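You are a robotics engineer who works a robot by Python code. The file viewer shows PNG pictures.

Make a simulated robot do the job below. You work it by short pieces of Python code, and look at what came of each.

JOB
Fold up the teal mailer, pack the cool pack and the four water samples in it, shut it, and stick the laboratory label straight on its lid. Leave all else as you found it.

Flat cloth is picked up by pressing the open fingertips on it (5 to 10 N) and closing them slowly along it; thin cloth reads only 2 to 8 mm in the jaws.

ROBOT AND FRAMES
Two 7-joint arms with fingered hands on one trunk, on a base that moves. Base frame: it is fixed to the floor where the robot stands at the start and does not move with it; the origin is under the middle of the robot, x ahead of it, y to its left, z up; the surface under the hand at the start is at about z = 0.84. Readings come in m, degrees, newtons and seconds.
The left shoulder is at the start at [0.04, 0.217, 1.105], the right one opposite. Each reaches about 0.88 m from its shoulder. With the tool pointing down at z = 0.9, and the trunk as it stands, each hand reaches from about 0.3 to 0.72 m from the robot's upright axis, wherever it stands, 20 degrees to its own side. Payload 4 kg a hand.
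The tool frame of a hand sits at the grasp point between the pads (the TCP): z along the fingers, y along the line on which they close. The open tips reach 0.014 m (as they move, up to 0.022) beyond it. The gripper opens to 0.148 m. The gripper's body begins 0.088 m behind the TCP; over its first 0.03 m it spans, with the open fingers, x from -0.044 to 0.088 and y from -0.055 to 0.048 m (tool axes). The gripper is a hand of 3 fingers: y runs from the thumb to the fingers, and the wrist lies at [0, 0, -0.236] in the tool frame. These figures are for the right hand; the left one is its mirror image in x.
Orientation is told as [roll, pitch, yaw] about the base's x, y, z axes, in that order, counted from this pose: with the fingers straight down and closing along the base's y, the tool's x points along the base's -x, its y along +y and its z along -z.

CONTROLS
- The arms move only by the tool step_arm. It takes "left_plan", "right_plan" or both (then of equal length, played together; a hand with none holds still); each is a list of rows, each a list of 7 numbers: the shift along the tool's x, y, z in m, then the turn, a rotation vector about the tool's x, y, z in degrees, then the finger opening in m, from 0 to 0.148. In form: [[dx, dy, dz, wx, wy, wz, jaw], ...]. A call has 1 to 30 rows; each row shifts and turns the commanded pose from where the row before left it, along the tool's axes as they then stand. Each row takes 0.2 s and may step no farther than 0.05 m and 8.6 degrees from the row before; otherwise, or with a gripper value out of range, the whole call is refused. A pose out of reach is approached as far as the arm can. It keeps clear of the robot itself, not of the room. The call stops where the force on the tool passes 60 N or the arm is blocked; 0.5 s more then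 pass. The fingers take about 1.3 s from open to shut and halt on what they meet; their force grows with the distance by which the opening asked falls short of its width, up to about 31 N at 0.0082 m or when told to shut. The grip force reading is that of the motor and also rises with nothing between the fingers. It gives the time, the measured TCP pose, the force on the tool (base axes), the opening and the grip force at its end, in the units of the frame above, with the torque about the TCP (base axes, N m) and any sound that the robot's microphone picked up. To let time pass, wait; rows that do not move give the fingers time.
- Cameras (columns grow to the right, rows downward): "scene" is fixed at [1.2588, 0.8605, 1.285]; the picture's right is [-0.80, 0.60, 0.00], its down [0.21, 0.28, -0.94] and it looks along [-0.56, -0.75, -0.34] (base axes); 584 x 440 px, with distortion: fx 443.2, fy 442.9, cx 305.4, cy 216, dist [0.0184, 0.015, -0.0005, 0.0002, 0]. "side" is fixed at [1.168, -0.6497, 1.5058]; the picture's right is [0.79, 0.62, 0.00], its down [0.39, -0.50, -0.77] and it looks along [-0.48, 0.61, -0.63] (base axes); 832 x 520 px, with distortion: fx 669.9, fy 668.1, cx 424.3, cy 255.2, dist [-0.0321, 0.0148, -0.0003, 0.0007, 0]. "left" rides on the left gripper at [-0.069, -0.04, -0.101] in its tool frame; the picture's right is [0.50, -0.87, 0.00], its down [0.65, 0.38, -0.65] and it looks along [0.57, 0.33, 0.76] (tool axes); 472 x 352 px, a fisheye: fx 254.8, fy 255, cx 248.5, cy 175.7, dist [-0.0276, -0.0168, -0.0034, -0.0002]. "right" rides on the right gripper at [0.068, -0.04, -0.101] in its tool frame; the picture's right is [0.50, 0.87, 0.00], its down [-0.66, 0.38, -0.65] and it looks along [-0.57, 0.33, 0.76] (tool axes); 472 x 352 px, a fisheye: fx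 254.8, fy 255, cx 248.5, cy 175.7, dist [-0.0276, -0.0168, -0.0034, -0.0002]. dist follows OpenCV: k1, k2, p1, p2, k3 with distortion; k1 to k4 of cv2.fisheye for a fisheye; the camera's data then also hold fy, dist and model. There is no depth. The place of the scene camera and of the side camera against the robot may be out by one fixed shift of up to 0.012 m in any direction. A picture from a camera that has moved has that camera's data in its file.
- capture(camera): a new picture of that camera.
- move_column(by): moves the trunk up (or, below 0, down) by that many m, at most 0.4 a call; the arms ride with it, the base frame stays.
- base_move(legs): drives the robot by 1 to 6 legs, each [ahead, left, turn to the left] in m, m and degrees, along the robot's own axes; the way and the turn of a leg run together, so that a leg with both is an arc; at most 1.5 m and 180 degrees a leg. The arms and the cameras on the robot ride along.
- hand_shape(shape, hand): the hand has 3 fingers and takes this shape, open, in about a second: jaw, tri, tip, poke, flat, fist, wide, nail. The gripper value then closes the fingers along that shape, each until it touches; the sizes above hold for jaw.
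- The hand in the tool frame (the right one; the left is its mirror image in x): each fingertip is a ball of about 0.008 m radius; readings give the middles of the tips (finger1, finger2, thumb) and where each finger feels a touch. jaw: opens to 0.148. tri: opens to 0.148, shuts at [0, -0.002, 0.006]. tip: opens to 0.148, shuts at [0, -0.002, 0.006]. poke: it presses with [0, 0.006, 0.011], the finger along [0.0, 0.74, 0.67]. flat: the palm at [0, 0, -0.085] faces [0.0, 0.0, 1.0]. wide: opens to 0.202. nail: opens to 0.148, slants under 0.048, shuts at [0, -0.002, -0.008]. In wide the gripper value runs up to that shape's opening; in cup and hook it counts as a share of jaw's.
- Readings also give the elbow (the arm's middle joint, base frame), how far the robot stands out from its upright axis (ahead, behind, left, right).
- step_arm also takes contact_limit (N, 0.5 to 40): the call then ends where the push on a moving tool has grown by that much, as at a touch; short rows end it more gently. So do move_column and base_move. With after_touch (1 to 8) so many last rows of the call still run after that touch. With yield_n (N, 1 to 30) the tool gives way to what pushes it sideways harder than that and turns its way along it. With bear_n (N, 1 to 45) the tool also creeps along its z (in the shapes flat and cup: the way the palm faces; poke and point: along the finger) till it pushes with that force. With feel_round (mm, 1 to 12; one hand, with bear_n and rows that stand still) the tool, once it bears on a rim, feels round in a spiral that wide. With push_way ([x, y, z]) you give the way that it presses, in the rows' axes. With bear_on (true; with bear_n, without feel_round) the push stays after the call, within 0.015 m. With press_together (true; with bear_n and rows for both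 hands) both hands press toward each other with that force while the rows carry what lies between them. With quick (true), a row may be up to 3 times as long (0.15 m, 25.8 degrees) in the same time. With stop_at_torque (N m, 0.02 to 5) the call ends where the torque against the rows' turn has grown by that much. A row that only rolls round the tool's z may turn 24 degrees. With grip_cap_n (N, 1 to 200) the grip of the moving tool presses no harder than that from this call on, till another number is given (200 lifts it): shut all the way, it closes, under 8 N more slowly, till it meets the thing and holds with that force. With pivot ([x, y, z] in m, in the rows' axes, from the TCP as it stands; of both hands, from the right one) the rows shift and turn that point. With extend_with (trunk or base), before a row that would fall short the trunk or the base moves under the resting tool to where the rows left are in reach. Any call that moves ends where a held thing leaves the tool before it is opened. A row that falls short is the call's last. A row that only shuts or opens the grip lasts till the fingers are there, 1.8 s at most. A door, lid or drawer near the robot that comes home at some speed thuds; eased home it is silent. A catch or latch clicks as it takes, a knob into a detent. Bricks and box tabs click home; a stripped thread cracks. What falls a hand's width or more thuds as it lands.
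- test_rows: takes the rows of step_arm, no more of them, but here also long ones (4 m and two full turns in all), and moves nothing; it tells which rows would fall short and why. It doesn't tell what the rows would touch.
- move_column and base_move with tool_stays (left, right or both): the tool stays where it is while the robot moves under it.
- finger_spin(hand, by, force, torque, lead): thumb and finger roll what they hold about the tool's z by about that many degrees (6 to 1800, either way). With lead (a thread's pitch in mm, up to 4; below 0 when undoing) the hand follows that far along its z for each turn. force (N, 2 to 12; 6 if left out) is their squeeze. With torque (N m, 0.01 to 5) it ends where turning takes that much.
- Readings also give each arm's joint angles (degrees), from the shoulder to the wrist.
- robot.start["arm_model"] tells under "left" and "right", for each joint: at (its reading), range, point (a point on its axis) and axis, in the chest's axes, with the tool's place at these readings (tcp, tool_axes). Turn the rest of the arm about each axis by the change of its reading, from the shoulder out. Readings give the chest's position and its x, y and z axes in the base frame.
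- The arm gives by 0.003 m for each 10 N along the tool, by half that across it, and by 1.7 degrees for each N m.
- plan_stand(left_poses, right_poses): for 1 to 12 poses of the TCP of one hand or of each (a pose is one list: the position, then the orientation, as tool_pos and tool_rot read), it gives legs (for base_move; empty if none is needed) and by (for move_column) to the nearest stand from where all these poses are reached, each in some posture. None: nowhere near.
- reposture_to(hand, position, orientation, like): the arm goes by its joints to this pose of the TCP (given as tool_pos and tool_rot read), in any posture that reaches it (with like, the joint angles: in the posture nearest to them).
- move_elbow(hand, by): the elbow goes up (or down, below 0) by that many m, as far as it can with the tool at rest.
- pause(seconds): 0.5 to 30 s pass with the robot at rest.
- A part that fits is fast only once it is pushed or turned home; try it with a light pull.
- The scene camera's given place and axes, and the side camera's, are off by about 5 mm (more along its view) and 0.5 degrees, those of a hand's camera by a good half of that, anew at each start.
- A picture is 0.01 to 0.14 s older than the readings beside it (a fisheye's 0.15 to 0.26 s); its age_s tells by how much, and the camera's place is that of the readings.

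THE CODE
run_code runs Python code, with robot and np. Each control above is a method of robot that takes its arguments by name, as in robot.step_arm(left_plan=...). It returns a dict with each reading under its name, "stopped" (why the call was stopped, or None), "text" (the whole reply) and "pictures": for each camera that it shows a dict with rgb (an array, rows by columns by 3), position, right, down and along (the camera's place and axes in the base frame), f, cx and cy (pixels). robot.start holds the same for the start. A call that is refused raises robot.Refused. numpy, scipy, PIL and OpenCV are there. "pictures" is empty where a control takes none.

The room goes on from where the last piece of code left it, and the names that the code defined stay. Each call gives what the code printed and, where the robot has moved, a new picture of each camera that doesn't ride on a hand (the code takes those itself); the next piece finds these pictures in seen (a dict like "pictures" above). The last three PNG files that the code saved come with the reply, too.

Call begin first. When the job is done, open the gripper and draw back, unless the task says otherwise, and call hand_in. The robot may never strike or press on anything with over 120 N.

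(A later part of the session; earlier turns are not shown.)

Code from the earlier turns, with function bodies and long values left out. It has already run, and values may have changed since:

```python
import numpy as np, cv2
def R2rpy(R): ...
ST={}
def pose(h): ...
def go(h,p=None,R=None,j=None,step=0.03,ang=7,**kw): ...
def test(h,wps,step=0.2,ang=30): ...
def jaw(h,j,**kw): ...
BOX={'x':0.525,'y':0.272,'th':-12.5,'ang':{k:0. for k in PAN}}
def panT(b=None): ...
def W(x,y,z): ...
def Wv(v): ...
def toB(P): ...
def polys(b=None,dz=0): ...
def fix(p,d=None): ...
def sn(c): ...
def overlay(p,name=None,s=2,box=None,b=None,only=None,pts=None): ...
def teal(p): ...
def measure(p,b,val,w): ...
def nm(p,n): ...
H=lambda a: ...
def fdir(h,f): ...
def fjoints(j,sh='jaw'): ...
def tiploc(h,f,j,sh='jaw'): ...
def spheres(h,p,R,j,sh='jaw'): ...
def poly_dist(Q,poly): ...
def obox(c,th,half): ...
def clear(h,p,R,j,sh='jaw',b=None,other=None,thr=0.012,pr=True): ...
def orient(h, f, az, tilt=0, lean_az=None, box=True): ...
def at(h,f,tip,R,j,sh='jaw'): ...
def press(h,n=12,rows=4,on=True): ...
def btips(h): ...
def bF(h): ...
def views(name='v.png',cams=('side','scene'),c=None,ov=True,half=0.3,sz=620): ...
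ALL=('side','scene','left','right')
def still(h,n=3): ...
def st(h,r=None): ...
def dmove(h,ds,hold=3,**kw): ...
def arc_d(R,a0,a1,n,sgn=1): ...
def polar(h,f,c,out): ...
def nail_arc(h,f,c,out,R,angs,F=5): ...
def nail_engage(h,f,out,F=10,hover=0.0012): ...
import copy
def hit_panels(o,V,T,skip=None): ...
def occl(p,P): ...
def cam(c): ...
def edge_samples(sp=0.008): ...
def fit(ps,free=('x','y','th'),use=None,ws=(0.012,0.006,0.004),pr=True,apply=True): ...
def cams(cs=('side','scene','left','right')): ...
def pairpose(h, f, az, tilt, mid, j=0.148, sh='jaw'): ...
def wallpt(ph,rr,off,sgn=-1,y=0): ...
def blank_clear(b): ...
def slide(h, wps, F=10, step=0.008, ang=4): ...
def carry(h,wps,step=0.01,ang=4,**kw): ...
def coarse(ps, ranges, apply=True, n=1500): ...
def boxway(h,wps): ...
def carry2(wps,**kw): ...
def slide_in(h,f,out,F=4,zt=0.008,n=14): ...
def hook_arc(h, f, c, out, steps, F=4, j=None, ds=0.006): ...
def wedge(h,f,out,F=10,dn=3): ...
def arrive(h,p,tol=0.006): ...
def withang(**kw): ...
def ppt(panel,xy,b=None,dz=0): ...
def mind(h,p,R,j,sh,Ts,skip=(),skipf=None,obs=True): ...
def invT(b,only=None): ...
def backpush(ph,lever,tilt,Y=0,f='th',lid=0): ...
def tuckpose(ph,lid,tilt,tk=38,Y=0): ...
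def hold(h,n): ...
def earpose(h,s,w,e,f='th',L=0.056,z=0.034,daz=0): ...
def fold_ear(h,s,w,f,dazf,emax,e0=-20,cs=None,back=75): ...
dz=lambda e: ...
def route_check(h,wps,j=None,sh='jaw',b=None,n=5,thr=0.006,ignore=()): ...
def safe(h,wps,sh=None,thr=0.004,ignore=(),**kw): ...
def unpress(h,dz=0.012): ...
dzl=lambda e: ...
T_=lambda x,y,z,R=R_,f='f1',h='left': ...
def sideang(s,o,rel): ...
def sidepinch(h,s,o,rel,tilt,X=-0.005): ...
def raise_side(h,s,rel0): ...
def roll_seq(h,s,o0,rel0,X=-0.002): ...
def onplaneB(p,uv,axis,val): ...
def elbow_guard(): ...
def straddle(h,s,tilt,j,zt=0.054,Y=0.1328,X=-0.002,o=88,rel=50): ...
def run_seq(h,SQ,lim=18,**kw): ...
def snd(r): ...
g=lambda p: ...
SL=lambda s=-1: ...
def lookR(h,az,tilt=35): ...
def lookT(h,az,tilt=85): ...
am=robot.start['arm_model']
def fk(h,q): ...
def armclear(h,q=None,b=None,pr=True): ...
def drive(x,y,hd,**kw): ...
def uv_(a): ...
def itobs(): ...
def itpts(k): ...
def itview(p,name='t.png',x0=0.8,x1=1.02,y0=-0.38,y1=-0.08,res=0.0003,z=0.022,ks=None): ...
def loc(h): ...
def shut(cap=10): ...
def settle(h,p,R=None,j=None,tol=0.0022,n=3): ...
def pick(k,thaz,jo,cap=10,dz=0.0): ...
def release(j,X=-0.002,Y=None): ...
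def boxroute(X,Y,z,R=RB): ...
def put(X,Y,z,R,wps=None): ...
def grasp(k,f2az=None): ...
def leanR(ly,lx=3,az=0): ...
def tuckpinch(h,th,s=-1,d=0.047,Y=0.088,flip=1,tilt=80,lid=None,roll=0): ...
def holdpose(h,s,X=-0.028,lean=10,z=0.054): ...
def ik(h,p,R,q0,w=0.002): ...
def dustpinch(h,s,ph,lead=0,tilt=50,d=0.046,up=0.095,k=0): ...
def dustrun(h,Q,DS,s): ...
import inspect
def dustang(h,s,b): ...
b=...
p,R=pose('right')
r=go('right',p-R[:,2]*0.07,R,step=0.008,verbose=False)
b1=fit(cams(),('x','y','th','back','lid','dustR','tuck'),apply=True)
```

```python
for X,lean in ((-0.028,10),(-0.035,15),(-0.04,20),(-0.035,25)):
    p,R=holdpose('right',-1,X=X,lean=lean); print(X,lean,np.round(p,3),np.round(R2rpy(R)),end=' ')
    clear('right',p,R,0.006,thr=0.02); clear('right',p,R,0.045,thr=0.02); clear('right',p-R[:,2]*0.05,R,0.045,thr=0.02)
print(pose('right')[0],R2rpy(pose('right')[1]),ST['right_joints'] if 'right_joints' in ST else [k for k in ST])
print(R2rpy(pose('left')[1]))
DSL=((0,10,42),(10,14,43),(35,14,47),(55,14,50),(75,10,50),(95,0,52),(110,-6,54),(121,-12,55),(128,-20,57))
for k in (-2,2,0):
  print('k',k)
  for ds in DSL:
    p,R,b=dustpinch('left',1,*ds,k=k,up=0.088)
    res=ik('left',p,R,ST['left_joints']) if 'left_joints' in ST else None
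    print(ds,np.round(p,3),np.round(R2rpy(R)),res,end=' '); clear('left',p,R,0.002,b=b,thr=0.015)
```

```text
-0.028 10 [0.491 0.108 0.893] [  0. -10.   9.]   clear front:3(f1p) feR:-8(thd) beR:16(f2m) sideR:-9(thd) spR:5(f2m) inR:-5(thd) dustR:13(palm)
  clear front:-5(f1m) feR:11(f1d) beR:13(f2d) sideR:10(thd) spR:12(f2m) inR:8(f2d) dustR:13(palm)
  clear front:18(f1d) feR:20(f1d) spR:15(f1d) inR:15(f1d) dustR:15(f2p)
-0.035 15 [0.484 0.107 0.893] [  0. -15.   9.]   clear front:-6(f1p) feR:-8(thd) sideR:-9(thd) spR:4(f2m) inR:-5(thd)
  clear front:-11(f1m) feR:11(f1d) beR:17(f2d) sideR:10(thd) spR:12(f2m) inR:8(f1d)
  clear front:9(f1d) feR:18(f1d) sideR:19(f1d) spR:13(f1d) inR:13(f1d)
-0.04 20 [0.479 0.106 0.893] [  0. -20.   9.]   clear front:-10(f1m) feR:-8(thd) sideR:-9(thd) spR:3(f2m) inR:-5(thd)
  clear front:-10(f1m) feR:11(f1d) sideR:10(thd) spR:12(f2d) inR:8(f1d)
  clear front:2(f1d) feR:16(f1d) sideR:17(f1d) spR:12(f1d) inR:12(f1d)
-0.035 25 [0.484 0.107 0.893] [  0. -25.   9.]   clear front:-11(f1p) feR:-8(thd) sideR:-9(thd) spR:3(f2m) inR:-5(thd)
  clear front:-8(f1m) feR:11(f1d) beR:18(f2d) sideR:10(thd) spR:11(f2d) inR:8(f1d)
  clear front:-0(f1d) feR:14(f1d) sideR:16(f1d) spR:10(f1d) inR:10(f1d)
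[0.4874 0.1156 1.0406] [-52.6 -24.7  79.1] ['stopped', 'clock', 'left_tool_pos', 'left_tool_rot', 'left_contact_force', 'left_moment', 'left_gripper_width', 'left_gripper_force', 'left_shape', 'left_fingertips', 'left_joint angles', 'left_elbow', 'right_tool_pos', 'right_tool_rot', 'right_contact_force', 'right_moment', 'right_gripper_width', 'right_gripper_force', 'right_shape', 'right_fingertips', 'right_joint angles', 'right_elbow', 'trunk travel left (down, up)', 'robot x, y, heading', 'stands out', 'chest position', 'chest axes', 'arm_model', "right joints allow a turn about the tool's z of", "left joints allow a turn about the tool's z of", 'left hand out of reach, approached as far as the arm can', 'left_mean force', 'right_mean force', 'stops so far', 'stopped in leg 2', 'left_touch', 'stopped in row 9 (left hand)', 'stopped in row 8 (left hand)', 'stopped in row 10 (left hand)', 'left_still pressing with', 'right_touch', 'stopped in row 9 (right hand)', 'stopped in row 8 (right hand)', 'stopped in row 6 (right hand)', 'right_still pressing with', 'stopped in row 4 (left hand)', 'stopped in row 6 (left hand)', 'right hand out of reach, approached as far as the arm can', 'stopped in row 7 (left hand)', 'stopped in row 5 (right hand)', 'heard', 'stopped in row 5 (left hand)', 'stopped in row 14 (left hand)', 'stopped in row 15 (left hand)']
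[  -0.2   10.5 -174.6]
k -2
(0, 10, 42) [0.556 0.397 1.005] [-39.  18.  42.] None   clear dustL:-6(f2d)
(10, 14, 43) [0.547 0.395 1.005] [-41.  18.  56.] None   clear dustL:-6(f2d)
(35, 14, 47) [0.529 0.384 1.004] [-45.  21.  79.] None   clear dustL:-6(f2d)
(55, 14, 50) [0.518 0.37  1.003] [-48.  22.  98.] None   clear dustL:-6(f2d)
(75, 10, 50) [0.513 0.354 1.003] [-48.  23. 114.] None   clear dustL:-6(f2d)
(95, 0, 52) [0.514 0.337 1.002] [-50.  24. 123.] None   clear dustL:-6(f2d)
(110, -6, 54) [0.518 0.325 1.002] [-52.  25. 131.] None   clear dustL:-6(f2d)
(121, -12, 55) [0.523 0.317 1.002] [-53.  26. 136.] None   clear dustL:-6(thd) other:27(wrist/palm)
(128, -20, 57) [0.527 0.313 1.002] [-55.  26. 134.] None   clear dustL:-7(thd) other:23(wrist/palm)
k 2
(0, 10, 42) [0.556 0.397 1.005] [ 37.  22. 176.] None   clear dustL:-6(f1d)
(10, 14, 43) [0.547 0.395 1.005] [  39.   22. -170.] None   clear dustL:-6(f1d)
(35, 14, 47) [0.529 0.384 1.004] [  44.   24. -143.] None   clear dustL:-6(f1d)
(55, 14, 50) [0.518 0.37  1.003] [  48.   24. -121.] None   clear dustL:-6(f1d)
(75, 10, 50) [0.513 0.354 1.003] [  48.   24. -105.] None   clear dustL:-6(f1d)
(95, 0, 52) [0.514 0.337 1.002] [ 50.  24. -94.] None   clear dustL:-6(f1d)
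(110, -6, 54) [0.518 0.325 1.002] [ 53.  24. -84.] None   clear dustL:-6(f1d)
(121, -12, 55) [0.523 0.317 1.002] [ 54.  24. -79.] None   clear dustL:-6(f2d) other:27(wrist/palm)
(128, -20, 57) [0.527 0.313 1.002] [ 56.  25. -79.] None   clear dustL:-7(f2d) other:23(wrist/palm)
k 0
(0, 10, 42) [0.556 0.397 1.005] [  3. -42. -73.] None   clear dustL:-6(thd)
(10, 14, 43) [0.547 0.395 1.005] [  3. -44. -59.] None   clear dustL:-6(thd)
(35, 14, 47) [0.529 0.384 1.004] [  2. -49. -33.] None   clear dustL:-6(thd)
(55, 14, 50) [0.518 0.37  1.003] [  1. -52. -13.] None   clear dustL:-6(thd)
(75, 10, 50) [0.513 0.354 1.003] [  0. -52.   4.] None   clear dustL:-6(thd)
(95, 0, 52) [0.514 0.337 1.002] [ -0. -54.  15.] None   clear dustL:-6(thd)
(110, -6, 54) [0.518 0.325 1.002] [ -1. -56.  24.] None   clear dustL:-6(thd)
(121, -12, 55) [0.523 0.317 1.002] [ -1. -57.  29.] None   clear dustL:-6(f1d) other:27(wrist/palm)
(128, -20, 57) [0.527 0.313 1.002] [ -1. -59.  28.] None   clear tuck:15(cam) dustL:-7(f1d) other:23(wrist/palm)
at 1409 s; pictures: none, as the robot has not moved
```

```python
for X,lean,z in ((-0.022,10,0.056),(-0.018,10,0.056),(-0.018,14,0.058),(-0.012,18,0.058),(-0.015,15,0.060)):
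    p,R=holdpose('right',-1,X=X,lean=lean,z=z); print(X,lean,z)
    clear('right',p,R,0.006,thr=0.02); clear('right',p,R,0.032,thr=0.02); clear('right',p-R[:,2]*0.04,R,0.032,thr=0.02);clear('right',p-R[:,2]*0.08,R,0.032,thr=0.02)
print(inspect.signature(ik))
for k in (-2,0):
  q=ST['left_joint angles']; print('k',k,q)
  for ds in DSL:
    p,R,b=dustpinch('left',1,*ds,k=k,up=0.088)
    res=ik('left',p,R,q); print(ds,res)
```

```text
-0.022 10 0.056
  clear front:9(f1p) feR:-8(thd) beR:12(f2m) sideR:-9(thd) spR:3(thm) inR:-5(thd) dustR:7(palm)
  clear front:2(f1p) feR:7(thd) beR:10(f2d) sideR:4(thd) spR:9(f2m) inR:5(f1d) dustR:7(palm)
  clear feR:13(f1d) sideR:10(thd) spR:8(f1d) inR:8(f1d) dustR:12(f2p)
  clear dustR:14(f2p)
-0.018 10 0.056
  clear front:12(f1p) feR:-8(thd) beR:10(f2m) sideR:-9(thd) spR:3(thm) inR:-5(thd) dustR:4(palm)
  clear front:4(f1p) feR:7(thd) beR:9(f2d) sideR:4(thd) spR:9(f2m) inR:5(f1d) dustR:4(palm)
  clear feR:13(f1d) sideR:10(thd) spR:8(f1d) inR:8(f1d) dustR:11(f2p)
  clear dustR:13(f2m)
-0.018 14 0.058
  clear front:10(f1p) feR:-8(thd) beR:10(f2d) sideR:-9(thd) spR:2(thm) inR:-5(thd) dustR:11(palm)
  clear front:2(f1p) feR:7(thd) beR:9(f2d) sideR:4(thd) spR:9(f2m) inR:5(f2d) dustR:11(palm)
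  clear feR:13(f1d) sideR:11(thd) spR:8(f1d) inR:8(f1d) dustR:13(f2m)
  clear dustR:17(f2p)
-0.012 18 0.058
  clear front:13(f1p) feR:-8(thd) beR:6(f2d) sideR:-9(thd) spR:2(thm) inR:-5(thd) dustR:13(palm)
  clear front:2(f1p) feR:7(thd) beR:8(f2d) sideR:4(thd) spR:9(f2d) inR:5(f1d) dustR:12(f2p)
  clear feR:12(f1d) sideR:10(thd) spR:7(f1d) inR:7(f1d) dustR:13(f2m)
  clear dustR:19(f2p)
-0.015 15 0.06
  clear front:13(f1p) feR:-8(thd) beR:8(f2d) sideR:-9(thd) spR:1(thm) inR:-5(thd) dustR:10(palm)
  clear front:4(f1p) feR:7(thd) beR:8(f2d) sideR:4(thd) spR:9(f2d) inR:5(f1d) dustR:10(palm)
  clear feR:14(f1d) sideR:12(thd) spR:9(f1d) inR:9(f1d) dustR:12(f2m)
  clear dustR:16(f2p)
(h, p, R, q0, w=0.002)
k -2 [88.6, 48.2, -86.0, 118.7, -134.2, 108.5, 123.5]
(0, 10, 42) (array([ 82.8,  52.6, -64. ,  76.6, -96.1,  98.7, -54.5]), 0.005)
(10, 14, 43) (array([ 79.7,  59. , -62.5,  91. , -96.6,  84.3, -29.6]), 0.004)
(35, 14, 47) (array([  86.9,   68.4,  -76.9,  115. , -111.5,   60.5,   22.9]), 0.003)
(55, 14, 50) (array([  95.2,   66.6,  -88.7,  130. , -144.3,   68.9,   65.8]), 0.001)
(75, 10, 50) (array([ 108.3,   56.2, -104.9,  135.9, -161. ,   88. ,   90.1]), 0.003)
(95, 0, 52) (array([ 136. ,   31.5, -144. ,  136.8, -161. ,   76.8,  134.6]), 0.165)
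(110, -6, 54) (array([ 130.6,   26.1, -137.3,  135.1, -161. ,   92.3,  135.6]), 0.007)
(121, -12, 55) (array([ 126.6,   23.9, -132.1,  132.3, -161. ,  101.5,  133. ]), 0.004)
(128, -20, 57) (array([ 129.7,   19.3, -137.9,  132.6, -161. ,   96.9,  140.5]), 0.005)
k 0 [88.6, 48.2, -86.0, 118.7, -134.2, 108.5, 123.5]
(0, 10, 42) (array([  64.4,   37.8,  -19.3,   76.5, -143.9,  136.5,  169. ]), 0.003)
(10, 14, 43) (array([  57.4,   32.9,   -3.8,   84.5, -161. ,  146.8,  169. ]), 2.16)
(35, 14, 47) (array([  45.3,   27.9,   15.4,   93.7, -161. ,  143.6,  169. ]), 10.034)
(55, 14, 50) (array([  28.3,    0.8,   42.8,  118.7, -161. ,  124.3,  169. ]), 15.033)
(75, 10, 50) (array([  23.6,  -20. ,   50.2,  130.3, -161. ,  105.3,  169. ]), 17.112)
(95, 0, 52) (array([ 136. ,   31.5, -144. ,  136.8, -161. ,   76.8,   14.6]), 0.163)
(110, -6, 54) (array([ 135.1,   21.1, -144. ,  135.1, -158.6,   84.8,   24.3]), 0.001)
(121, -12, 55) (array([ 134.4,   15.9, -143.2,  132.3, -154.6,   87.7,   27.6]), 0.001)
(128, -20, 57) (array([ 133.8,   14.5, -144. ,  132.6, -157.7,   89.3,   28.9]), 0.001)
at 1409 s; pictures: none, as the robot has not moved
```

```python
rg=np.array(am['left']['range']); print(rg.tolist(), am['left']['at'], ST['chest position'], ST['trunk travel left (down, up)'])
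rng=np.random.default_rng(0)
def iks(h,p,R,n=14):
    rg=np.array(am[h]['range']); out=[]
    for i in range(n):
        q0=rg[:,0]+(rg[:,1]-rg[:,0])*rng.uniform(0.1,0.9,7)
        q,e=ik(h,p,R,q0)
        if e<0.05: out.append((round(float(np.min(np.minimum(q-rg[:,0],rg[:,1]-q))),0),np.round(q).astype(int).tolist()))
    return sorted(out,reverse=True)
for ds in ((0,10,42),(55,14,50),(95,0,52),(128,-20,57)):
    p,R,b=dustpinch('left',1,*ds,k=-2,up=0.088)
    print(ds); 
    for o in iks('left',p,R)[:6]: print('   ',o)
```

```text
[[-66.0, 170.0], [-23.0, 147.0], [-147.0, 147.0], [2.0, 144.0], [-164.0, 164.0], [-164.0, 164.0], [-172.0, 172.0]] [114.27, 23.63, -100.21, 73.38, -108.84, 118.32, -81.01] [0.0213, 0.0564, 1.1109] [-0.281, 0.225]
(0, 10, 42)
    (67.0, [84, 53, -66, 77, -94, 97, -54])
    (56.0, [98, 55, -91, 77, -77, 85, -55])
    (52.0, [73, 48, -45, 77, -112, 111, -57])
    (51.0, [101, 55, -96, 77, -73, 83, -56])
    (51.0, [73, 48, -44, 77, -113, 112, -57])
    (49.0, [72, 48, -42, 77, -115, 113, -58])
(55, 14, 50)
    (14.0, [119, 64, -118, 130, -144, 57, 79])
    (14.0, [51, 52, -28, 130, 87, -104, -83])
    (14.0, [42, 28, -3, 130, 100, -141, -80])
    (4.0, [136, -17, 143, 130, -33, -79, 95])
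    (4.0, [135, -19, 141, 130, -32, -81, 98])
    (3.0, [137, -16, 144, 130, 103, 77, -130])
(95, 0, 52)
    (7.0, [111, 46, -110, 137, 75, -103, -14])
    (7.0, [108, 47, -105, 137, 76, -106, -15])
    (7.0, [-54, 140, 50, 137, 68, -89, -8])
    (3.0, [136, 32, -144, 137, 62, -78, -2])
    (3.0, [70, 43, -58, 137, 161, 140, 51])
    (3.0, [70, 43, -58, 137, 161, 140, 51])
(128, -20, 57)
    (6.0, [86, 35, -83, 133, 144, 158, 62])
    (6.0, [37, -17, -8, 133, 86, 142, -27])
    (5.0, [132, 16, -142, 133, 76, -92, 21])
    (3.0, [134, 14, -144, 133, 75, -89, 22])
    (3.0, [130, 19, -138, 133, -161, 97, 140])
    (3.0, [96, 35, -94, 133, 161, 144, 82])
at 1409 s; pictures: none, as the robot has not moved
```

```python
def chain(h,Q,q):
    rg=np.array(am[h]['range']); out=[]
    for p,R,*_ in Q:
        q,e=ik(h,p,R,q); out.append((np.round(q).astype(int).tolist(),e))
    return out
B0=copy.deepcopy(BOX)
for (x,y,th) in ((0.50,0.224,-10),(0.50,0.224,-20),(0.54,0.21,0),(0.56,0.21,5),(0.54,0.20,-10),(0.52,0.20,-20)):
    BOX.update(x=x,y=y,th=th)
    Q=[dustpinch('left',1,*ds,k=-2,up=0.088) for ds in DSL]
    o=chain('left',Q,np.array([84,53,-66,77,-94,97,-54.]))
    print((x,y,th)); 
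    for i in (0,3,5,8): print('    ',o[i], np.round(Q[i][0]-0.236*Q[i][1][:,2],2))
    p,R=holdpose('right',-1,X=-0.015,lean=15,z=0.058); print('   R',ik('right',p,R,am['right']['at']))
BOX.update(B0)
```

```text
(0.5, 0.224, -10)
     ([93, 31, -79, 36, -97, 121, -99], 0.005) [0.6  0.53 1.18]
     ([65, 58, -49, 112, -125, 73, 20], 0.002) [0.4  0.45 1.15]
     ([84, 54, -77, 129, -161, 87, 70], 0.007) [0.36 0.34 1.14]
     ([133, 26, -142, 130, -161, 70, 136], 1.358) [0.35 0.27 1.12]
   R (array([  85.2,   11.3,  -82. ,  109.6, -153.9,  131.5,  154.6]), 0.001)
(0.5, 0.224, -20)
     ([96, 18, -87, 11, -102, 134, -125], 1.597) [0.65 0.51 1.18]
     ([94, 19, -70, 5, -105, 123, -81], 12.16) [0.44 0.46 1.15]
     ([99, 12, -63, 5, -125, 118, -47], 18.742) [0.38 0.37 1.14]
     ([102, 0, -58, 5, -149, 114, -15], 21.556) [0.36 0.3  1.12]
   R (array([  84.9,    8. ,  -81.8,  109.5, -156.8,  137.7,  163.3]), 0.001)
(0.54, 0.21, 0)
     ([91, 35, -74, 45, -96, 110, -80], 0.003) [0.59 0.53 1.18]
     ([67, 54, -51, 114, -140, 79, 34], 0.001) [0.41 0.42 1.15]
     ([114, 44, -116, 126, -161, 80, 102], 0.017) [0.38 0.3  1.14]
     ([129, 19, -141, 124, -161, 80, 140], 0.002) [0.39 0.23 1.12]
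   R (array([  86. ,   16.4,  -82.4,  102.4, -148.7,  120.7,  139.8]), 0.001)
(0.56, 0.21, 5)
     ([90, 37, -72, 49, -96, 105, -73], 0.002) [0.58 0.53 1.18]
     ([68, 52, -52, 115, -146, 82, 39], 0.001) [0.41 0.4  1.15]
     ([116, 40, -118, 123, -161, 83, 106], 0.009) [0.39 0.29 1.14]
     ([123, 21, -132, 120, -161, 90, 130], 0.001) [0.41 0.22 1.12]
   R (array([  86.5,   16.9,  -82.7,   96.6, -145.8,  115.5,  131.9]), 0.001)
(0.54, 0.2, -10)
     ([95, 18, -81, 11, -101, 126, -112], 0.845) [0.64 0.5  1.18]
     ([64, 48, -44, 105, -132, 80, 16], 0.001) [0.44 0.43 1.15]
     ([87, 48, -80, 121, -161, 85, 72], 0.007) [0.4  0.32 1.14]
     ([132, 19, -144, 122, -161, 66, 141], 0.575) [0.39 0.25 1.12]
   R (array([  85.6,   15.6,  -82.1,  105.5, -151.9,  127. ,  149.4]), 0.001)
(0.52, 0.2, -20)
     ([96, 15, -85, 11, -100, 129, -120], 2.327) [0.67 0.48 1.18]
     ([95, 16, -70, 5, -103, 118, -76], 11.575) [0.46 0.44 1.15]
     ([99, 8, -65, 5, -124, 113, -40], 17.921) [0.4  0.34 1.14]
     ([102, -5, -62, 5, -148, 109, -5], 20.374) [0.38 0.27 1.12]
   R (array([  84.9,   12.3,  -81.6,  109.8, -155.9,  135.8,  160.7]), 0.001)
at 1409 s; pictures: none, as the robot has not moved
```

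```python
pl,Rl=pose('left')
for k in (-2,2):
    Q=[dustpinch('left',1,*ds,k=k,up=0.088) for ds in DSL]
    p0,R0,_=Q[0]
    wps=[(pl-Rl[:,2]*0.09,Rl),(p0-R0[:,2]*0.08,R0)]+[(p,R) for p,R,_ in Q]
    print('k',k); test('left',wps)
def ik2(h,p,R,q):
    rg=np.array(am[h]['range']); mid=rg.mean(1); half=(rg[:,1]-rg[:,0])/2
    q,e=ik(h,p,R,q)
    for i in range(6):
        u=(q-mid)/half
        q2,e2=ik(h,p,R,q-12*np.sign(u)*np.abs(u)**6)
        if e2<0.05: q,e=q2,e2
    return q,e
for dz in (0,0.1,0.2):
  for k,q0 in ((-2,[84,53,-66,77,-94,97,-54.]),(2,[84,53,-66,77,86,-97,-114.])):
    q=np.array(q0); o=[]
    for ds in DSL:
        p,R,_=dustpinch('left',1,*ds,k=k,up=0.088); q,e=ik2('left',p-[0,0,dz],R,q); o.append((np.round(q).astype(int).tolist(),e))
    print(dz,k,[o[i] for i in (0,3,5,8)])
```

```text
k -2
left test: left hand would fall short: row 6, 7, 8, 9, 10, 11 (row 6: joint 6 at its end (1 is at the shoulder); short by 0.017 m and 13.0 degrees; another posture of the arm reaches the last pose; with extend_with the robot looks for a place from which the rows are in reach)
left fingertips at the last pose, as now bent (base frame): [[0.514, 0.327, 0.998], [0.516, 0.322, 1.006], [0.529, 0.334, 1.009]]
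k 2
left test: left hand would fall short: row 7, 8, 9, 10, 11, 12, 13 (row 7: the arm would meet the other arm; short by 0.037 m and 9.0 degrees; another posture of the arm reaches the last pose; with extend_with the robot looks for a place from which the rows are in reach)
left fingertips at the last pose, as now bent (base frame): [[0.396, 0.266, 0.984], [0.399, 0.258, 0.98], [0.408, 0.269, 0.969]]
0 -2 [([85, 53, -68, 77, -93, 97, -54], 0.0), ([73, 64, -61, 130, -148, 81, 54], 0.0), ([136, 32, -144, 137, -161, 77, 135], 0.165), ([130, 19, -138, 133, -161, 97, 141], 0.001)]
0 2 [([84, 53, -66, 77, 145, -98, -55], 0.0), ([73, 64, -61, 130, 79, -81, 40], 0.0), ([88, 48, -80, 137, 82, -122, 101], 0.0), ([107, 33, -109, 133, 89, -129, 135], 0.0)]
0.1 -2 [([73, 54, -67, 78, -92, 86, -56], 0.0), ([49, 62, -52, 129, -160, 74, 54], 0.0), ([123, 28, -144, 130, -161, 76, 136], 3.339), ([120, 11, -144, 126, -161, 94, 150], 2.322)]
0.1 2 [([71, 53, -64, 78, 137, -88, -65], 0.0), ([47, 61, -50, 129, 61, -75, 35], 0.0), ([51, 43, -57, 136, 61, -126, 86], 0.0), ([41, 23, -48, 130, 55, -152, 94], 0.0)]
0.2 -2 [([62, 51, -66, 72, -90, 78, -62], 0.0), ([24, 53, -34, 120, -161, 64, 41], 1.191), ([110, 24, -144, 120, -161, 74, 137], 5.882), ([106, 9, -144, 115, -161, 94, 149], 4.698)]
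0.2 2 [([59, 50, -60, 72, 131, -81, -76], 0.0), ([22, 50, -32, 122, 50, -70, 20], 0.0), ([18, 26, -31, 128, 30, -106, 48], 0.0), ([18, 13, -34, 122, 11, -112, 54], 0.0)]
at 1409 s; pictures: scene, side
```

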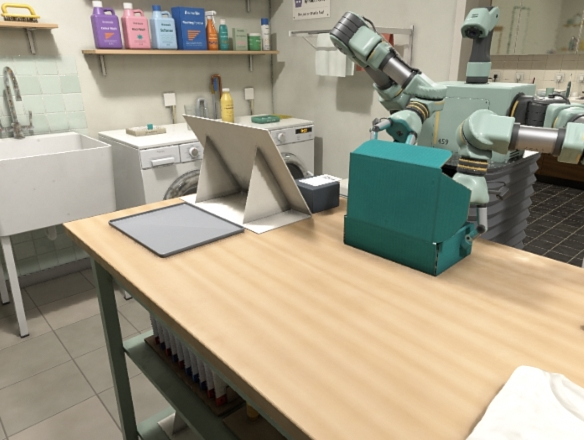

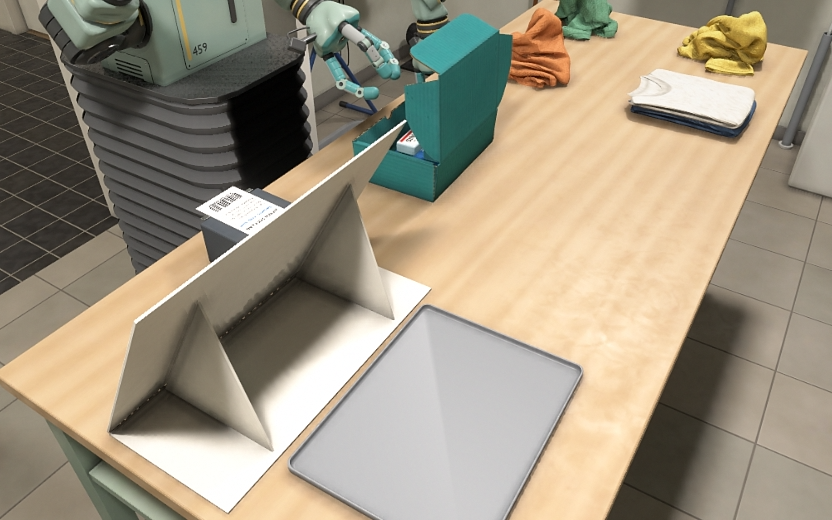

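```python
p,R=holdpose('right',-1,X=-0.016,lean=15,z=0.057)
pc,Rc=pose('right')
wps=[(pc-Rc[:,2]*0.02,Rc,0.032),(p-R[:,2]*0.13,R,0.032),(p-R[:,2]*0.06,R,0.032)]
test('right',[(w[0],w[1]) for w in wps]+[(p,R)])
safe('right',wps); st('right'); armclear('right')
b1=fit(cams(),('x','y','th'),apply=True)
p,R=holdpose('right',-1,X=-0.016,lean=15,z=0.057)
r=go('right',p,R,step=0.008,verbose=False,contact_limit=5); st('right',r); print(settle('right',p,R))
views('v.png',ALL,c=W(0.0,-0.12,0.08),half=0.2)
```

```text
right test: right hand would fall short: row 3, 4, 5, 6, 7, 8 (row 3: the arm would meet the robot's body; short by 0.019 m and 26.0 degrees; another posture of the arm reaches the last pose; with extend_with the robot looks for a place from which the rows are in reach)
right fingertips at the last pose, as now bent (base frame): [[0.534, 0.147, 1.169], [0.576, 0.137, 1.159], [0.565, 0.178, 1.174]]
  route lid:23(f2p) sideR:20(f2d) spR:20(f2d) inR:22(f2d) dustR:6(f2p) other:-1(f1d/wrist)
Traceback (most recent call last):
  File "code191", line 5, in <module>
    safe('right',wps); st('right'); armclear('right')
    ~~~~^^^^^^^^^^^^^
  File "code66", line 4, in safe
    route_check(h,wps,sh=sh or ST[h+'_shape'],thr=thr,ignore=ignore); r=path(h,wps,verbose=False,**kw)
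    ~~~~~~~~~~~^^^^^^^^^^^^^^^^^^^^^^^^^^^^^^^^^^^^^^^^^^^^^^^^^^^^^
  File "code64", line 13, in route_check
    if bad: raise RuntimeError('route too tight: %s'%bad)
            ^^^^^^^^^^^^^^^^^^^^^^^^^^^^^^^^^^^^^^^^^^^^^
RuntimeError: route too tight: ['other']
at 1409 s; pictures: scene, side
```

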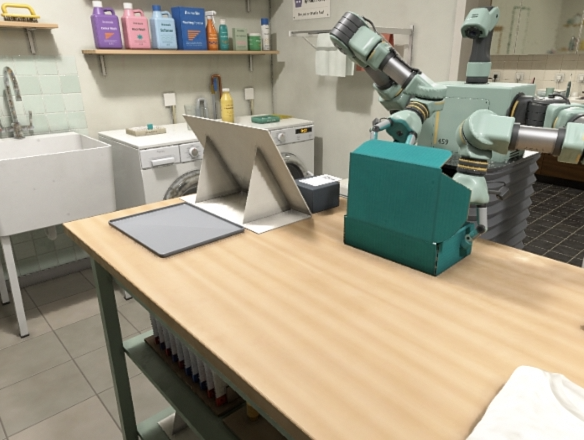

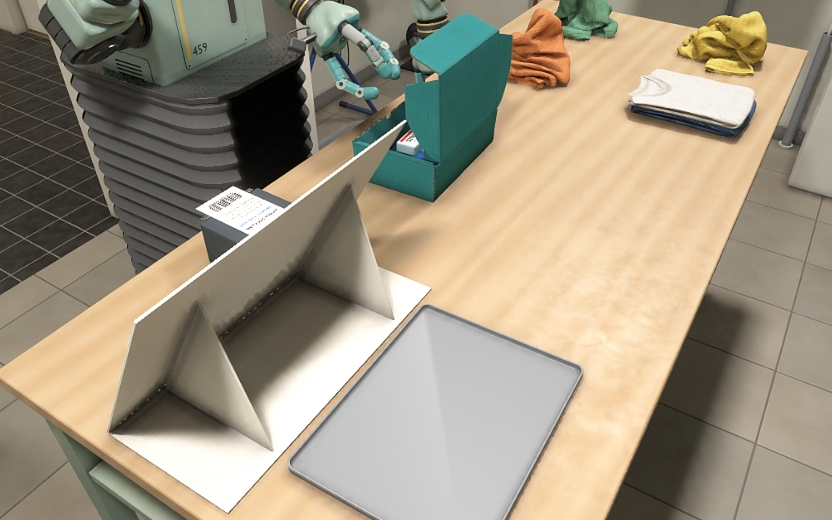

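```python
print(ST['right_joint angles'], ST['right_elbow'], np.array(am['right']['range']).tolist())
p,R=holdpose('right',-1,X=-0.016,lean=15,z=0.057)
print(p,R2rpy(R)); 
for o in iks('right',p,R,20)[:12]: print(o)
pc,Rc=pose('right')
pm=np.array([0.46,0.0,1.06])
print(ik('right',pm,Rc,ST['right_joint angles']))
test('right',[(pm,Rc)])
test('right',[(pm,Rc),(pm,R)])
test('right',[(pm,Rc),(pm,R),(p-R[:,2]*0.12,R),(p,R)])
```

```text
[127.9, 5.5, -112.1, 132.3, -152.3, 104.5, 129.2] [0.3797, -0.1221, 1.33] [[-66.0, 170.0], [-23.0, 147.0], [-147.0, 147.0], [2.0, 144.0], [-164.0, 164.0], [-164.0, 164.0], [-172.0, 172.0]]
[0.503  0.1097 0.8964] [   5.2433   14.0735 -150.0684]
(49.0, [90, 26, -93, 85, -83, 83, 104])
(48.0, [81, 25, -79, 85, -97, 94, 104])
(47.0, [76, 24, -70, 85, -107, 103, 102])
(29.0, [68, 20, -55, 85, 135, -118, -4])
(28.0, [64, 17, -46, 85, 136, -128, 3])
(28.0, [63, 16, -45, 85, 136, -130, 4])
(19.0, [109, 19, -128, 85, -44, 62, 91])
(11.0, [113, 16, -136, 85, -32, 59, 84])
(array([ 139.5,  -20. , -137. ,  141. , -161. ,  128.5,   -7.9]), 6.987)
right test: every row is in reach
right fingertips at the last pose, as now bent (base frame): [[0.424, 0.205, 0.997], [0.432, 0.245, 1.016], [0.448, 0.208, 1.034]]
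right test: right hand would fall short: row 2, 3, 4, 5, 6 (row 2: the arm would meet the robot's body; short by 0.0 m and 21.0 degrees; the last pose is in reach with the trunk moved by -0.05 m; with extend_with the robot looks for a place from which the rows are in reach)
right fingertips at the last pose, as now bent (base frame): [[0.406, 0.209, 1.026], [0.449, 0.2, 1.016], [0.438, 0.241, 1.031]]
right test: right hand would fall short: row 2, 3, 4, 5, 6, 7, 8 (row 2: the arm would meet the robot's body; short by 0.0 m and 21.0 degrees; another posture of the arm reaches the last pose; with extend_with the robot looks for a place from which the rows are in reach)
right fingertips at the last pose, as now bent (base frame): [[0.534, 0.147, 1.169], [0.577, 0.137, 1.159], [0.565, 0.178, 1.174]]
at 1409 s; pictures: scene, side
```

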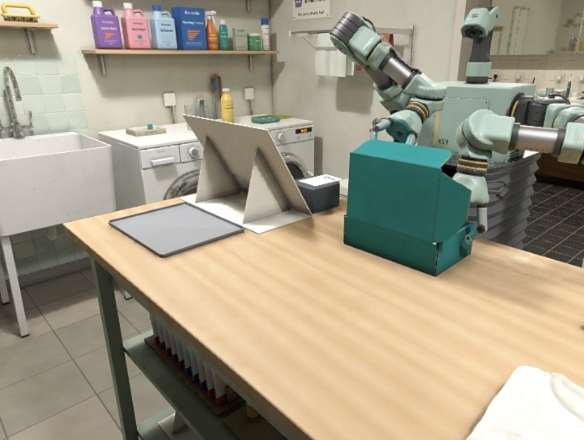

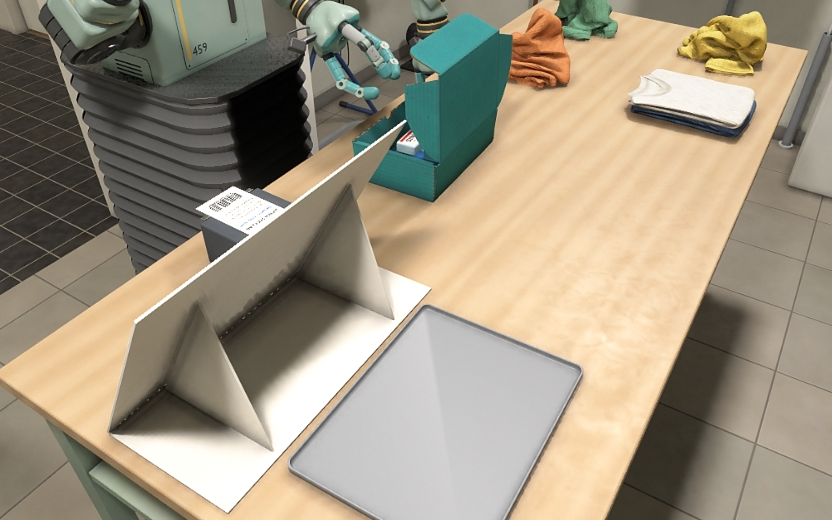

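```python
import types,dis
def gl_used():
    U={}
    def walk(co,nm):
        for ins in dis.get_instructions(co):
            if ins.opname=='LOAD_GLOBAL' and ins.argval in globals() and not isinstance(globals()[ins.argval],(types.FunctionType,types.ModuleType,type)):
                U.setdefault(ins.argval,set()).add(nm)
        for c in co.co_consts:
            if isinstance(c,types.CodeType): walk(c,nm)
    for n,f in list(globals().items()):
        if isinstance(f,types.FunctionType) and f.__code__.co_filename.startswith('code'): walk(f.__code__,n)
    return U
U=gl_used()
for k_,v_ in U.items(): print(k_,sorted(v_)[:7])
print(R0)
```

```text
TL ['sheet']
ey ['sheet']
pl ['lookpose']
robot ['dmove', 'drive', 'elbow_guard', 'hold', 'hook_arc', 'raw', 'release']
c ['onx']
ST ['armclear', 'door', 'drive', 'dustrun', 'elbow_guard', 'fk', 'hold']
ed ['measure']
TH ['measure']
handmask ['measure']
JAW ['dmove', 'hold', 'hook_arc', 'pick', 'release', 'route_check', 'run_seq']
FI ['cst', 'hook_arc', 'nail_arc', 'nail_engage', 'pairpose', 'polar', 'slide_in']
A_ ['backpush', 'earpose', 'wallpt']
OBS ['armclear', 'blank_clear', 'itobs', 'mind']
BOX ['boxway', 'carry', 'carry2', 'coarse', 'dustrun', 'fold_ear', 'raise_side']
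PAN ['armclear', 'mind', 'roll_seq']
X ['cst']
Ts ['cst']
ALL ['dustrun', 'raise_side']
am ['chain', 'fk', 'ik', 'ik2', 'iks']
IT ['grasp', 'itobs', 'itpts', 'itview']
ZT ['itview', 'loc']
rng ['iks']
[[ 0.9258 -0.283   0.2507]
 [-0.0675 -0.7762 -0.6268]
 [ 0.372   0.5634 -0.7377]]
at 1409 s; pictures: none, as the robot has not moved
```

```python
def gl_used():
    U={}
    def walk(co,nm):
        for ins in dis.get_instructions(co):
            if ins.opname=='LOAD_GLOBAL' and ins.argval in globals() and not isinstance(globals()[ins.argval],(types.FunctionType,types.ModuleType,type)):
                U.setdefault(ins.argval,set()).add(nm)
        for c in co.co_consts:
            if isinstance(c,types.CodeType): walk(c,nm)
    for n,f in list(globals().items()):
        if isinstance(f,types.FunctionType) and f.__globals__ is globals() and not f.__code__.co_filename.startswith('code'): walk(f.__code__,n)
    return U
U=gl_used()
for k_,v_ in U.items(): print(k_,sorted(v_)[:7], str(globals()[k_])[:60].replace('\n',' '))
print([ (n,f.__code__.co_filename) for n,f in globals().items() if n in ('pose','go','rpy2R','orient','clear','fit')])
```

```text
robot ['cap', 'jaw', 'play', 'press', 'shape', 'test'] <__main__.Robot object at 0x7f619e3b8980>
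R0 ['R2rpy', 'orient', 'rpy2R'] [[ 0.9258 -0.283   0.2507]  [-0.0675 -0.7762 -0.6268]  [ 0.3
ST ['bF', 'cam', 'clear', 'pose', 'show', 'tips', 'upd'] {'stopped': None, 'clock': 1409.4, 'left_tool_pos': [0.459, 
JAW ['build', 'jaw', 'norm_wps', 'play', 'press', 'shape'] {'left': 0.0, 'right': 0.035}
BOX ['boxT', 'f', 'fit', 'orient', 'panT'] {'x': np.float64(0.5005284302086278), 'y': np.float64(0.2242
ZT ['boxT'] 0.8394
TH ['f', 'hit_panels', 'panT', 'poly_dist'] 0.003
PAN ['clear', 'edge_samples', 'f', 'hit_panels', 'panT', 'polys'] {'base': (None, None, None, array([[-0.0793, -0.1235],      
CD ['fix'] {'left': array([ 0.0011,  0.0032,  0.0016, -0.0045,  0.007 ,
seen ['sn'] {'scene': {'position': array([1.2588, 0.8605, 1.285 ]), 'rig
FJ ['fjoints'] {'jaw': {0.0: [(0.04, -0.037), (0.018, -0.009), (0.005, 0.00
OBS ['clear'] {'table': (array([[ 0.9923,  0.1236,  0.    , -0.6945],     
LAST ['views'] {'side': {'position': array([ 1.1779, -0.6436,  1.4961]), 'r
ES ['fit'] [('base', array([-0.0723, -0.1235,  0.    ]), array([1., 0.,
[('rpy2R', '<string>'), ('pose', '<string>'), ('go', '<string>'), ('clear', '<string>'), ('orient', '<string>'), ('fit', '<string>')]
at 1409 s; pictures: none, as the robot has not moved
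```

```python
R0=np.diag([-1.,1,-1])
print(R2rpy(pose('right')[1]),ST['right_tool_rot'], btips('right'), btips('left'))
PROT={k_:copy.deepcopy(globals()[k_]) for k_ in ('R0','ZT','TH')}
def guard():
    for k_,v_ in PROT.items(): assert np.allclose(globals()[k_],v_),k_
p,R=holdpose('right',-1,X=-0.016,lean=15,z=0.057); print(p,R2rpy(R))
pc,Rc=pose('right')
wps=[(pc-Rc[:,2]*0.02,Rc,0.032),(p-R[:,2]*0.13,R,0.032),(p-R[:,2]*0.06,R,0.032)]
test('right',[(w[0],w[1]) for w in wps]+[(p,R)])
route_check('right',wps,sh='jaw',thr=0.004,ignore=())
pL,RL=pose('left')
for kk in (-2,):
    Q=[dustpinch('left',1,*ds,k=kk,up=0.088) for ds in DSL]
    wl=[(pL-RL[:,2]*0.09,RL),(Q[0][0]-Q[0][1][:,2]*0.08,Q[0][1])]+[(a_,b_) for a_,b_,_ in Q]
    print('k',kk); test('left',wl)
```

```text
[-52.6 -24.7  79.1] [-52.6, -24.7, 79.1] [[-37.9, -116.8, 178.7], [-24.0, -79.2, 197.7], [-13.5, -118.7, 217.0]] [[-27.5, 112.0, 43.4], [-19.0, 112.3, 43.8], [-21.6, 130.5, 45.7]]
[0.503  0.1097 0.8964] [  0.     -15.       9.2556]
right test: every row is in reach
right fingertips at the last pose, as now bent (base frame): [[0.482, 0.12, 0.884], [0.525, 0.127, 0.896], [0.51, 0.085, 0.89]]
  route tuck:21(f2p) spR:22(f1d) inR:22(f1d) dustR:15(f2p)
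k -2
left test: every row is in reach
left fingertips at the last pose, as now bent (base frame): [[0.527, 0.315, 0.99], [0.533, 0.31, 0.994], [0.533, 0.324, 1.006]]
at 1409 s; pictures: scene, side
```

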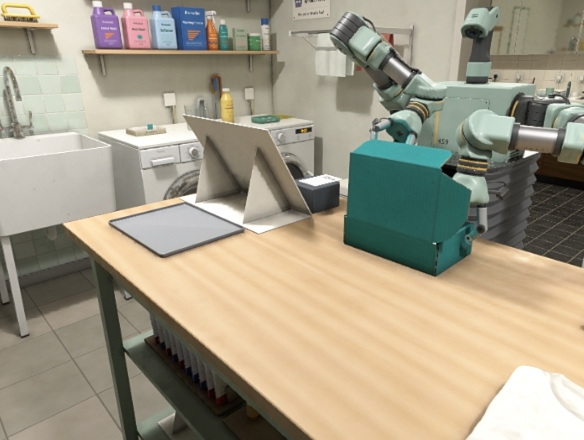

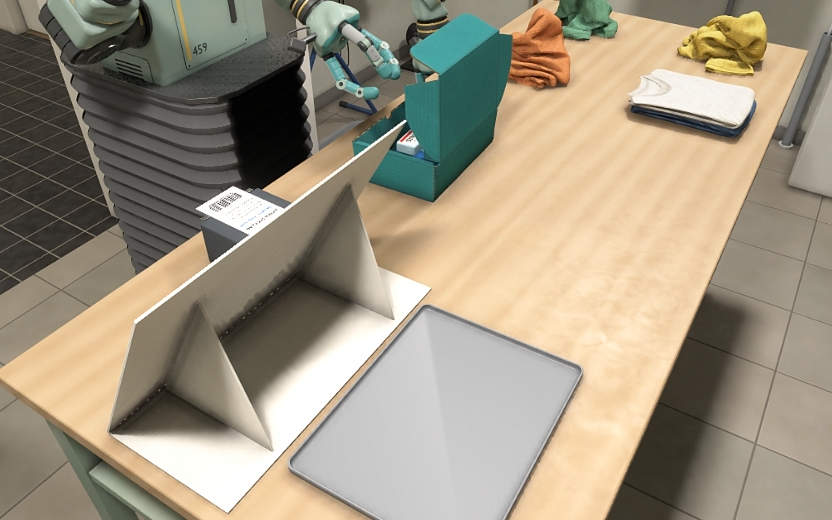

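```python
guard()
safe('right',wps); st('right'); armclear('right')
b1=fit(cams(),('x','y','th'),apply=True)
p,R=holdpose('right',-1,X=-0.016,lean=15,z=0.057)
r=go('right',p,R,step=0.008,verbose=False,contact_limit=5); st('right',r); print(settle('right',p,R))
views('v.png',ALL,c=W(0.0,-0.12,0.08),half=0.2)
```

```text
route tuck:21(f2p) spR:22(f1d) inR:22(f1d) dustR:15(f2p)
right tips [[-48.9, -101.1, 104.8], [-9.7, -101.9, 115.9], [-29.6, -137.2, 110.3]] F [-0.0, -0.8, 0.3] touch None
  arm right {}
fit {'x': (0.5004, 0.0001), 'y': (0.2235, 0.0001), 'th': (8.9, 0.1)} n [151, 165, 26, 53] med 0.36
right tips [[-34.7, -100.2, 44.7], [4.3, -100.7, 56.3], [-15.3, -136.1, 50.4]] F [0.2, 0.2, -1.0] touch None
[ 0.6 -0.9  0.7]
at 1416 s; pictures: scene, side, v.png
```

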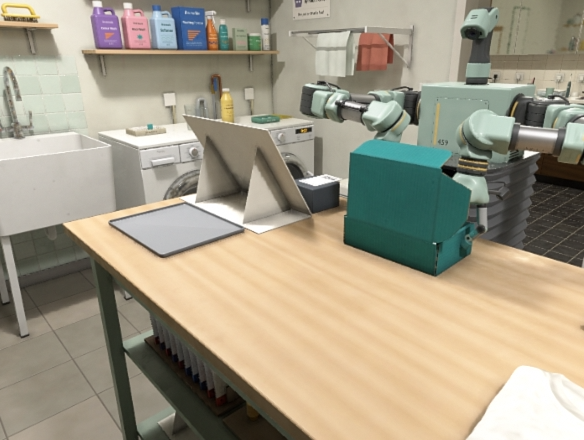

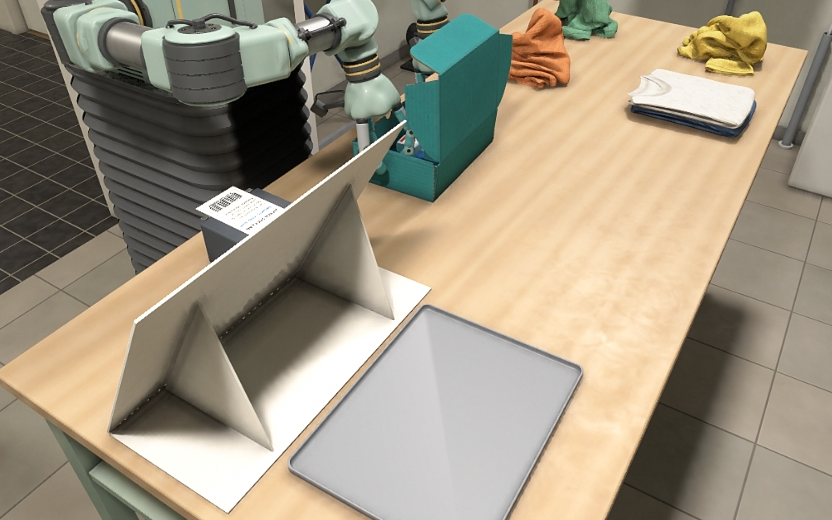

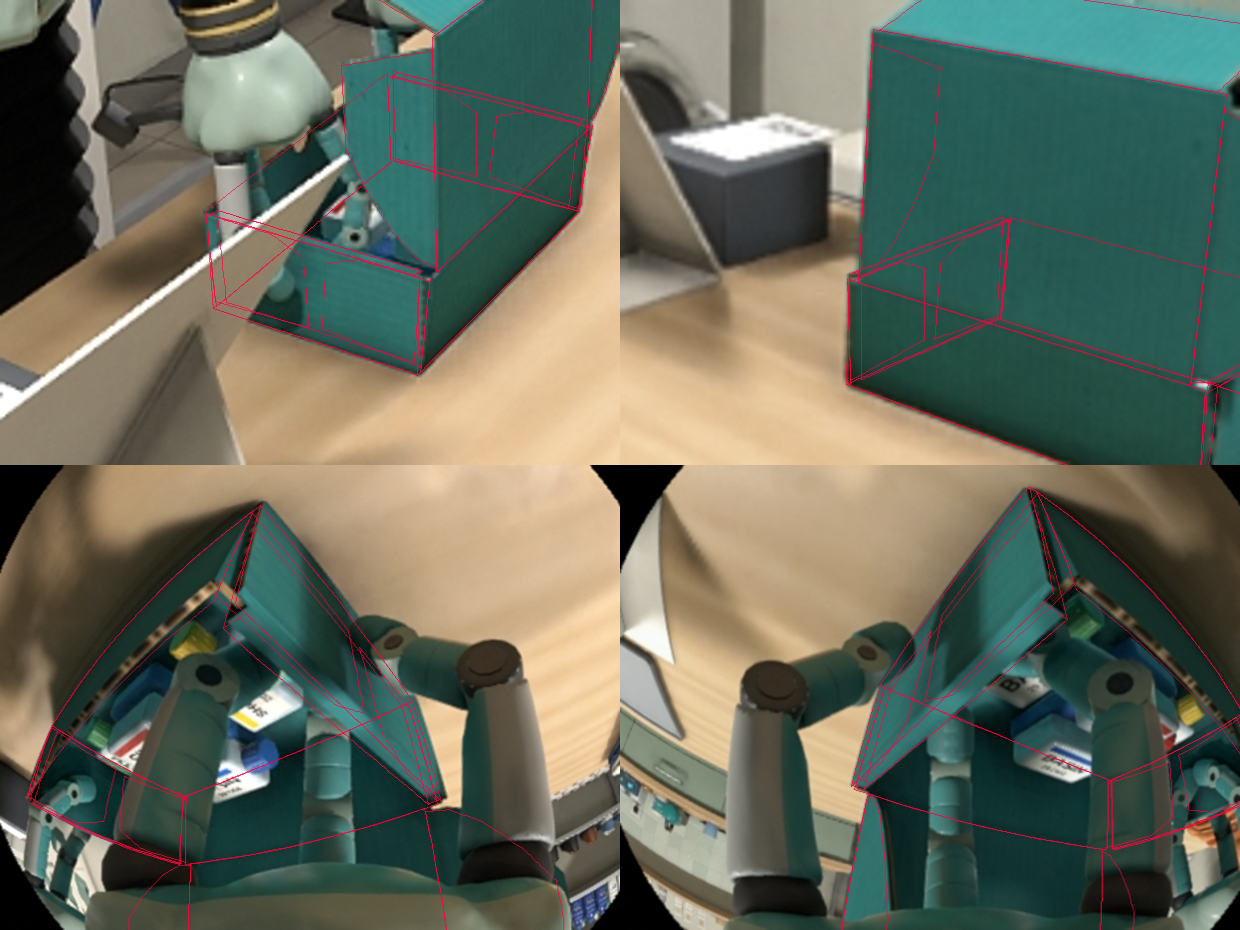

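```python
r=jaw('right',0.0,grip_cap_n=28); st('right',r)
hold('right',14)
pL,RL=pose('left')
r=jaw('left',0.028); st('left',r)
p,R=pose('left'); 
r=go('left',p-RL[:,2]*0.075,RL,step=0.008,verbose=False); st('left',r)
print(ST['right_contact_force'])
b1=fit(cams(),('x','y','th','back','lid','dustL','tuck'),apply=True)
views('v.png',ALL,c=W(0.04,0.12,0.12),half=0.2)
```

```text
left_touch [None, None, [0.0001, -0.013, 0.0037]]
   right_touch [[0.0085, -0.0013, 0.007], [-0.0103, -0.0012, 0.0062], [-0.0006, -0.011, 0.0059]]
right pos [0.503, 0.11, 0.896] rot [0.2, -15.4, 9.1] F [-0.9, 0.7, 0.8] w 0.0112 g 10.2
right tips [[-21.2, -106.5, 47.6], [-4.3, -106.3, 53.6], [-13.4, -130.3, 49.9]] F [-0.8, 0.8, 0.8] touch [[-21.4, -113.8, 47.6], [-3.5, -113.6, 53.4], [-12.9, -123.4, 51.0]]
right tips [[-18.5, -108.4, 48.1], [-9.7, -108.2, 52.8], [-15.2, -127.6, 51.0]] F [-1.1, -1.1, 13.8] touch [None, None, [-14.4, -122.4, 50.5]]
   left_touch [[-0.0539, 0.0268, -0.0414], None, None]
   right_touch [None, None, [0.0, -0.0102, 0.0036]]
left pos [0.4581, 0.333, 0.8816] rot [0.1, 10.1, -174.5] F [2.4, 1.1, -0.2] w 0.03 g 0.0
left tips [[-43.1, 104.9, 33.3], [-6.0, 102.4, 39.1], [-22.5, 136.6, 37.3]] F [2.5, 0.7, -0.2] touch [[-86.6, 91.7, 73.6], None, None]
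left tips [[-56.8, 102.1, 106.2], [-19.8, 99.6, 112.2], [-35.4, 134.4, 109.2]] F [-0.3, 0.4, 0.1] touch None
[-0.4, 0.3, 14.6]
fit {'x': (0.4991, 0.0001), 'y': (0.2247, 0.0001), 'th': (9.8, 0.1), 'back': (85.5, 0.3), 'lid': (6.4, 0.5), 'dustL': (0.3, 0.5), 'tuck': (65.9, 0.6)} n [157, 197, 26, 33] med 0.32
at 1424 s; pictures: scene, side, v.png
```

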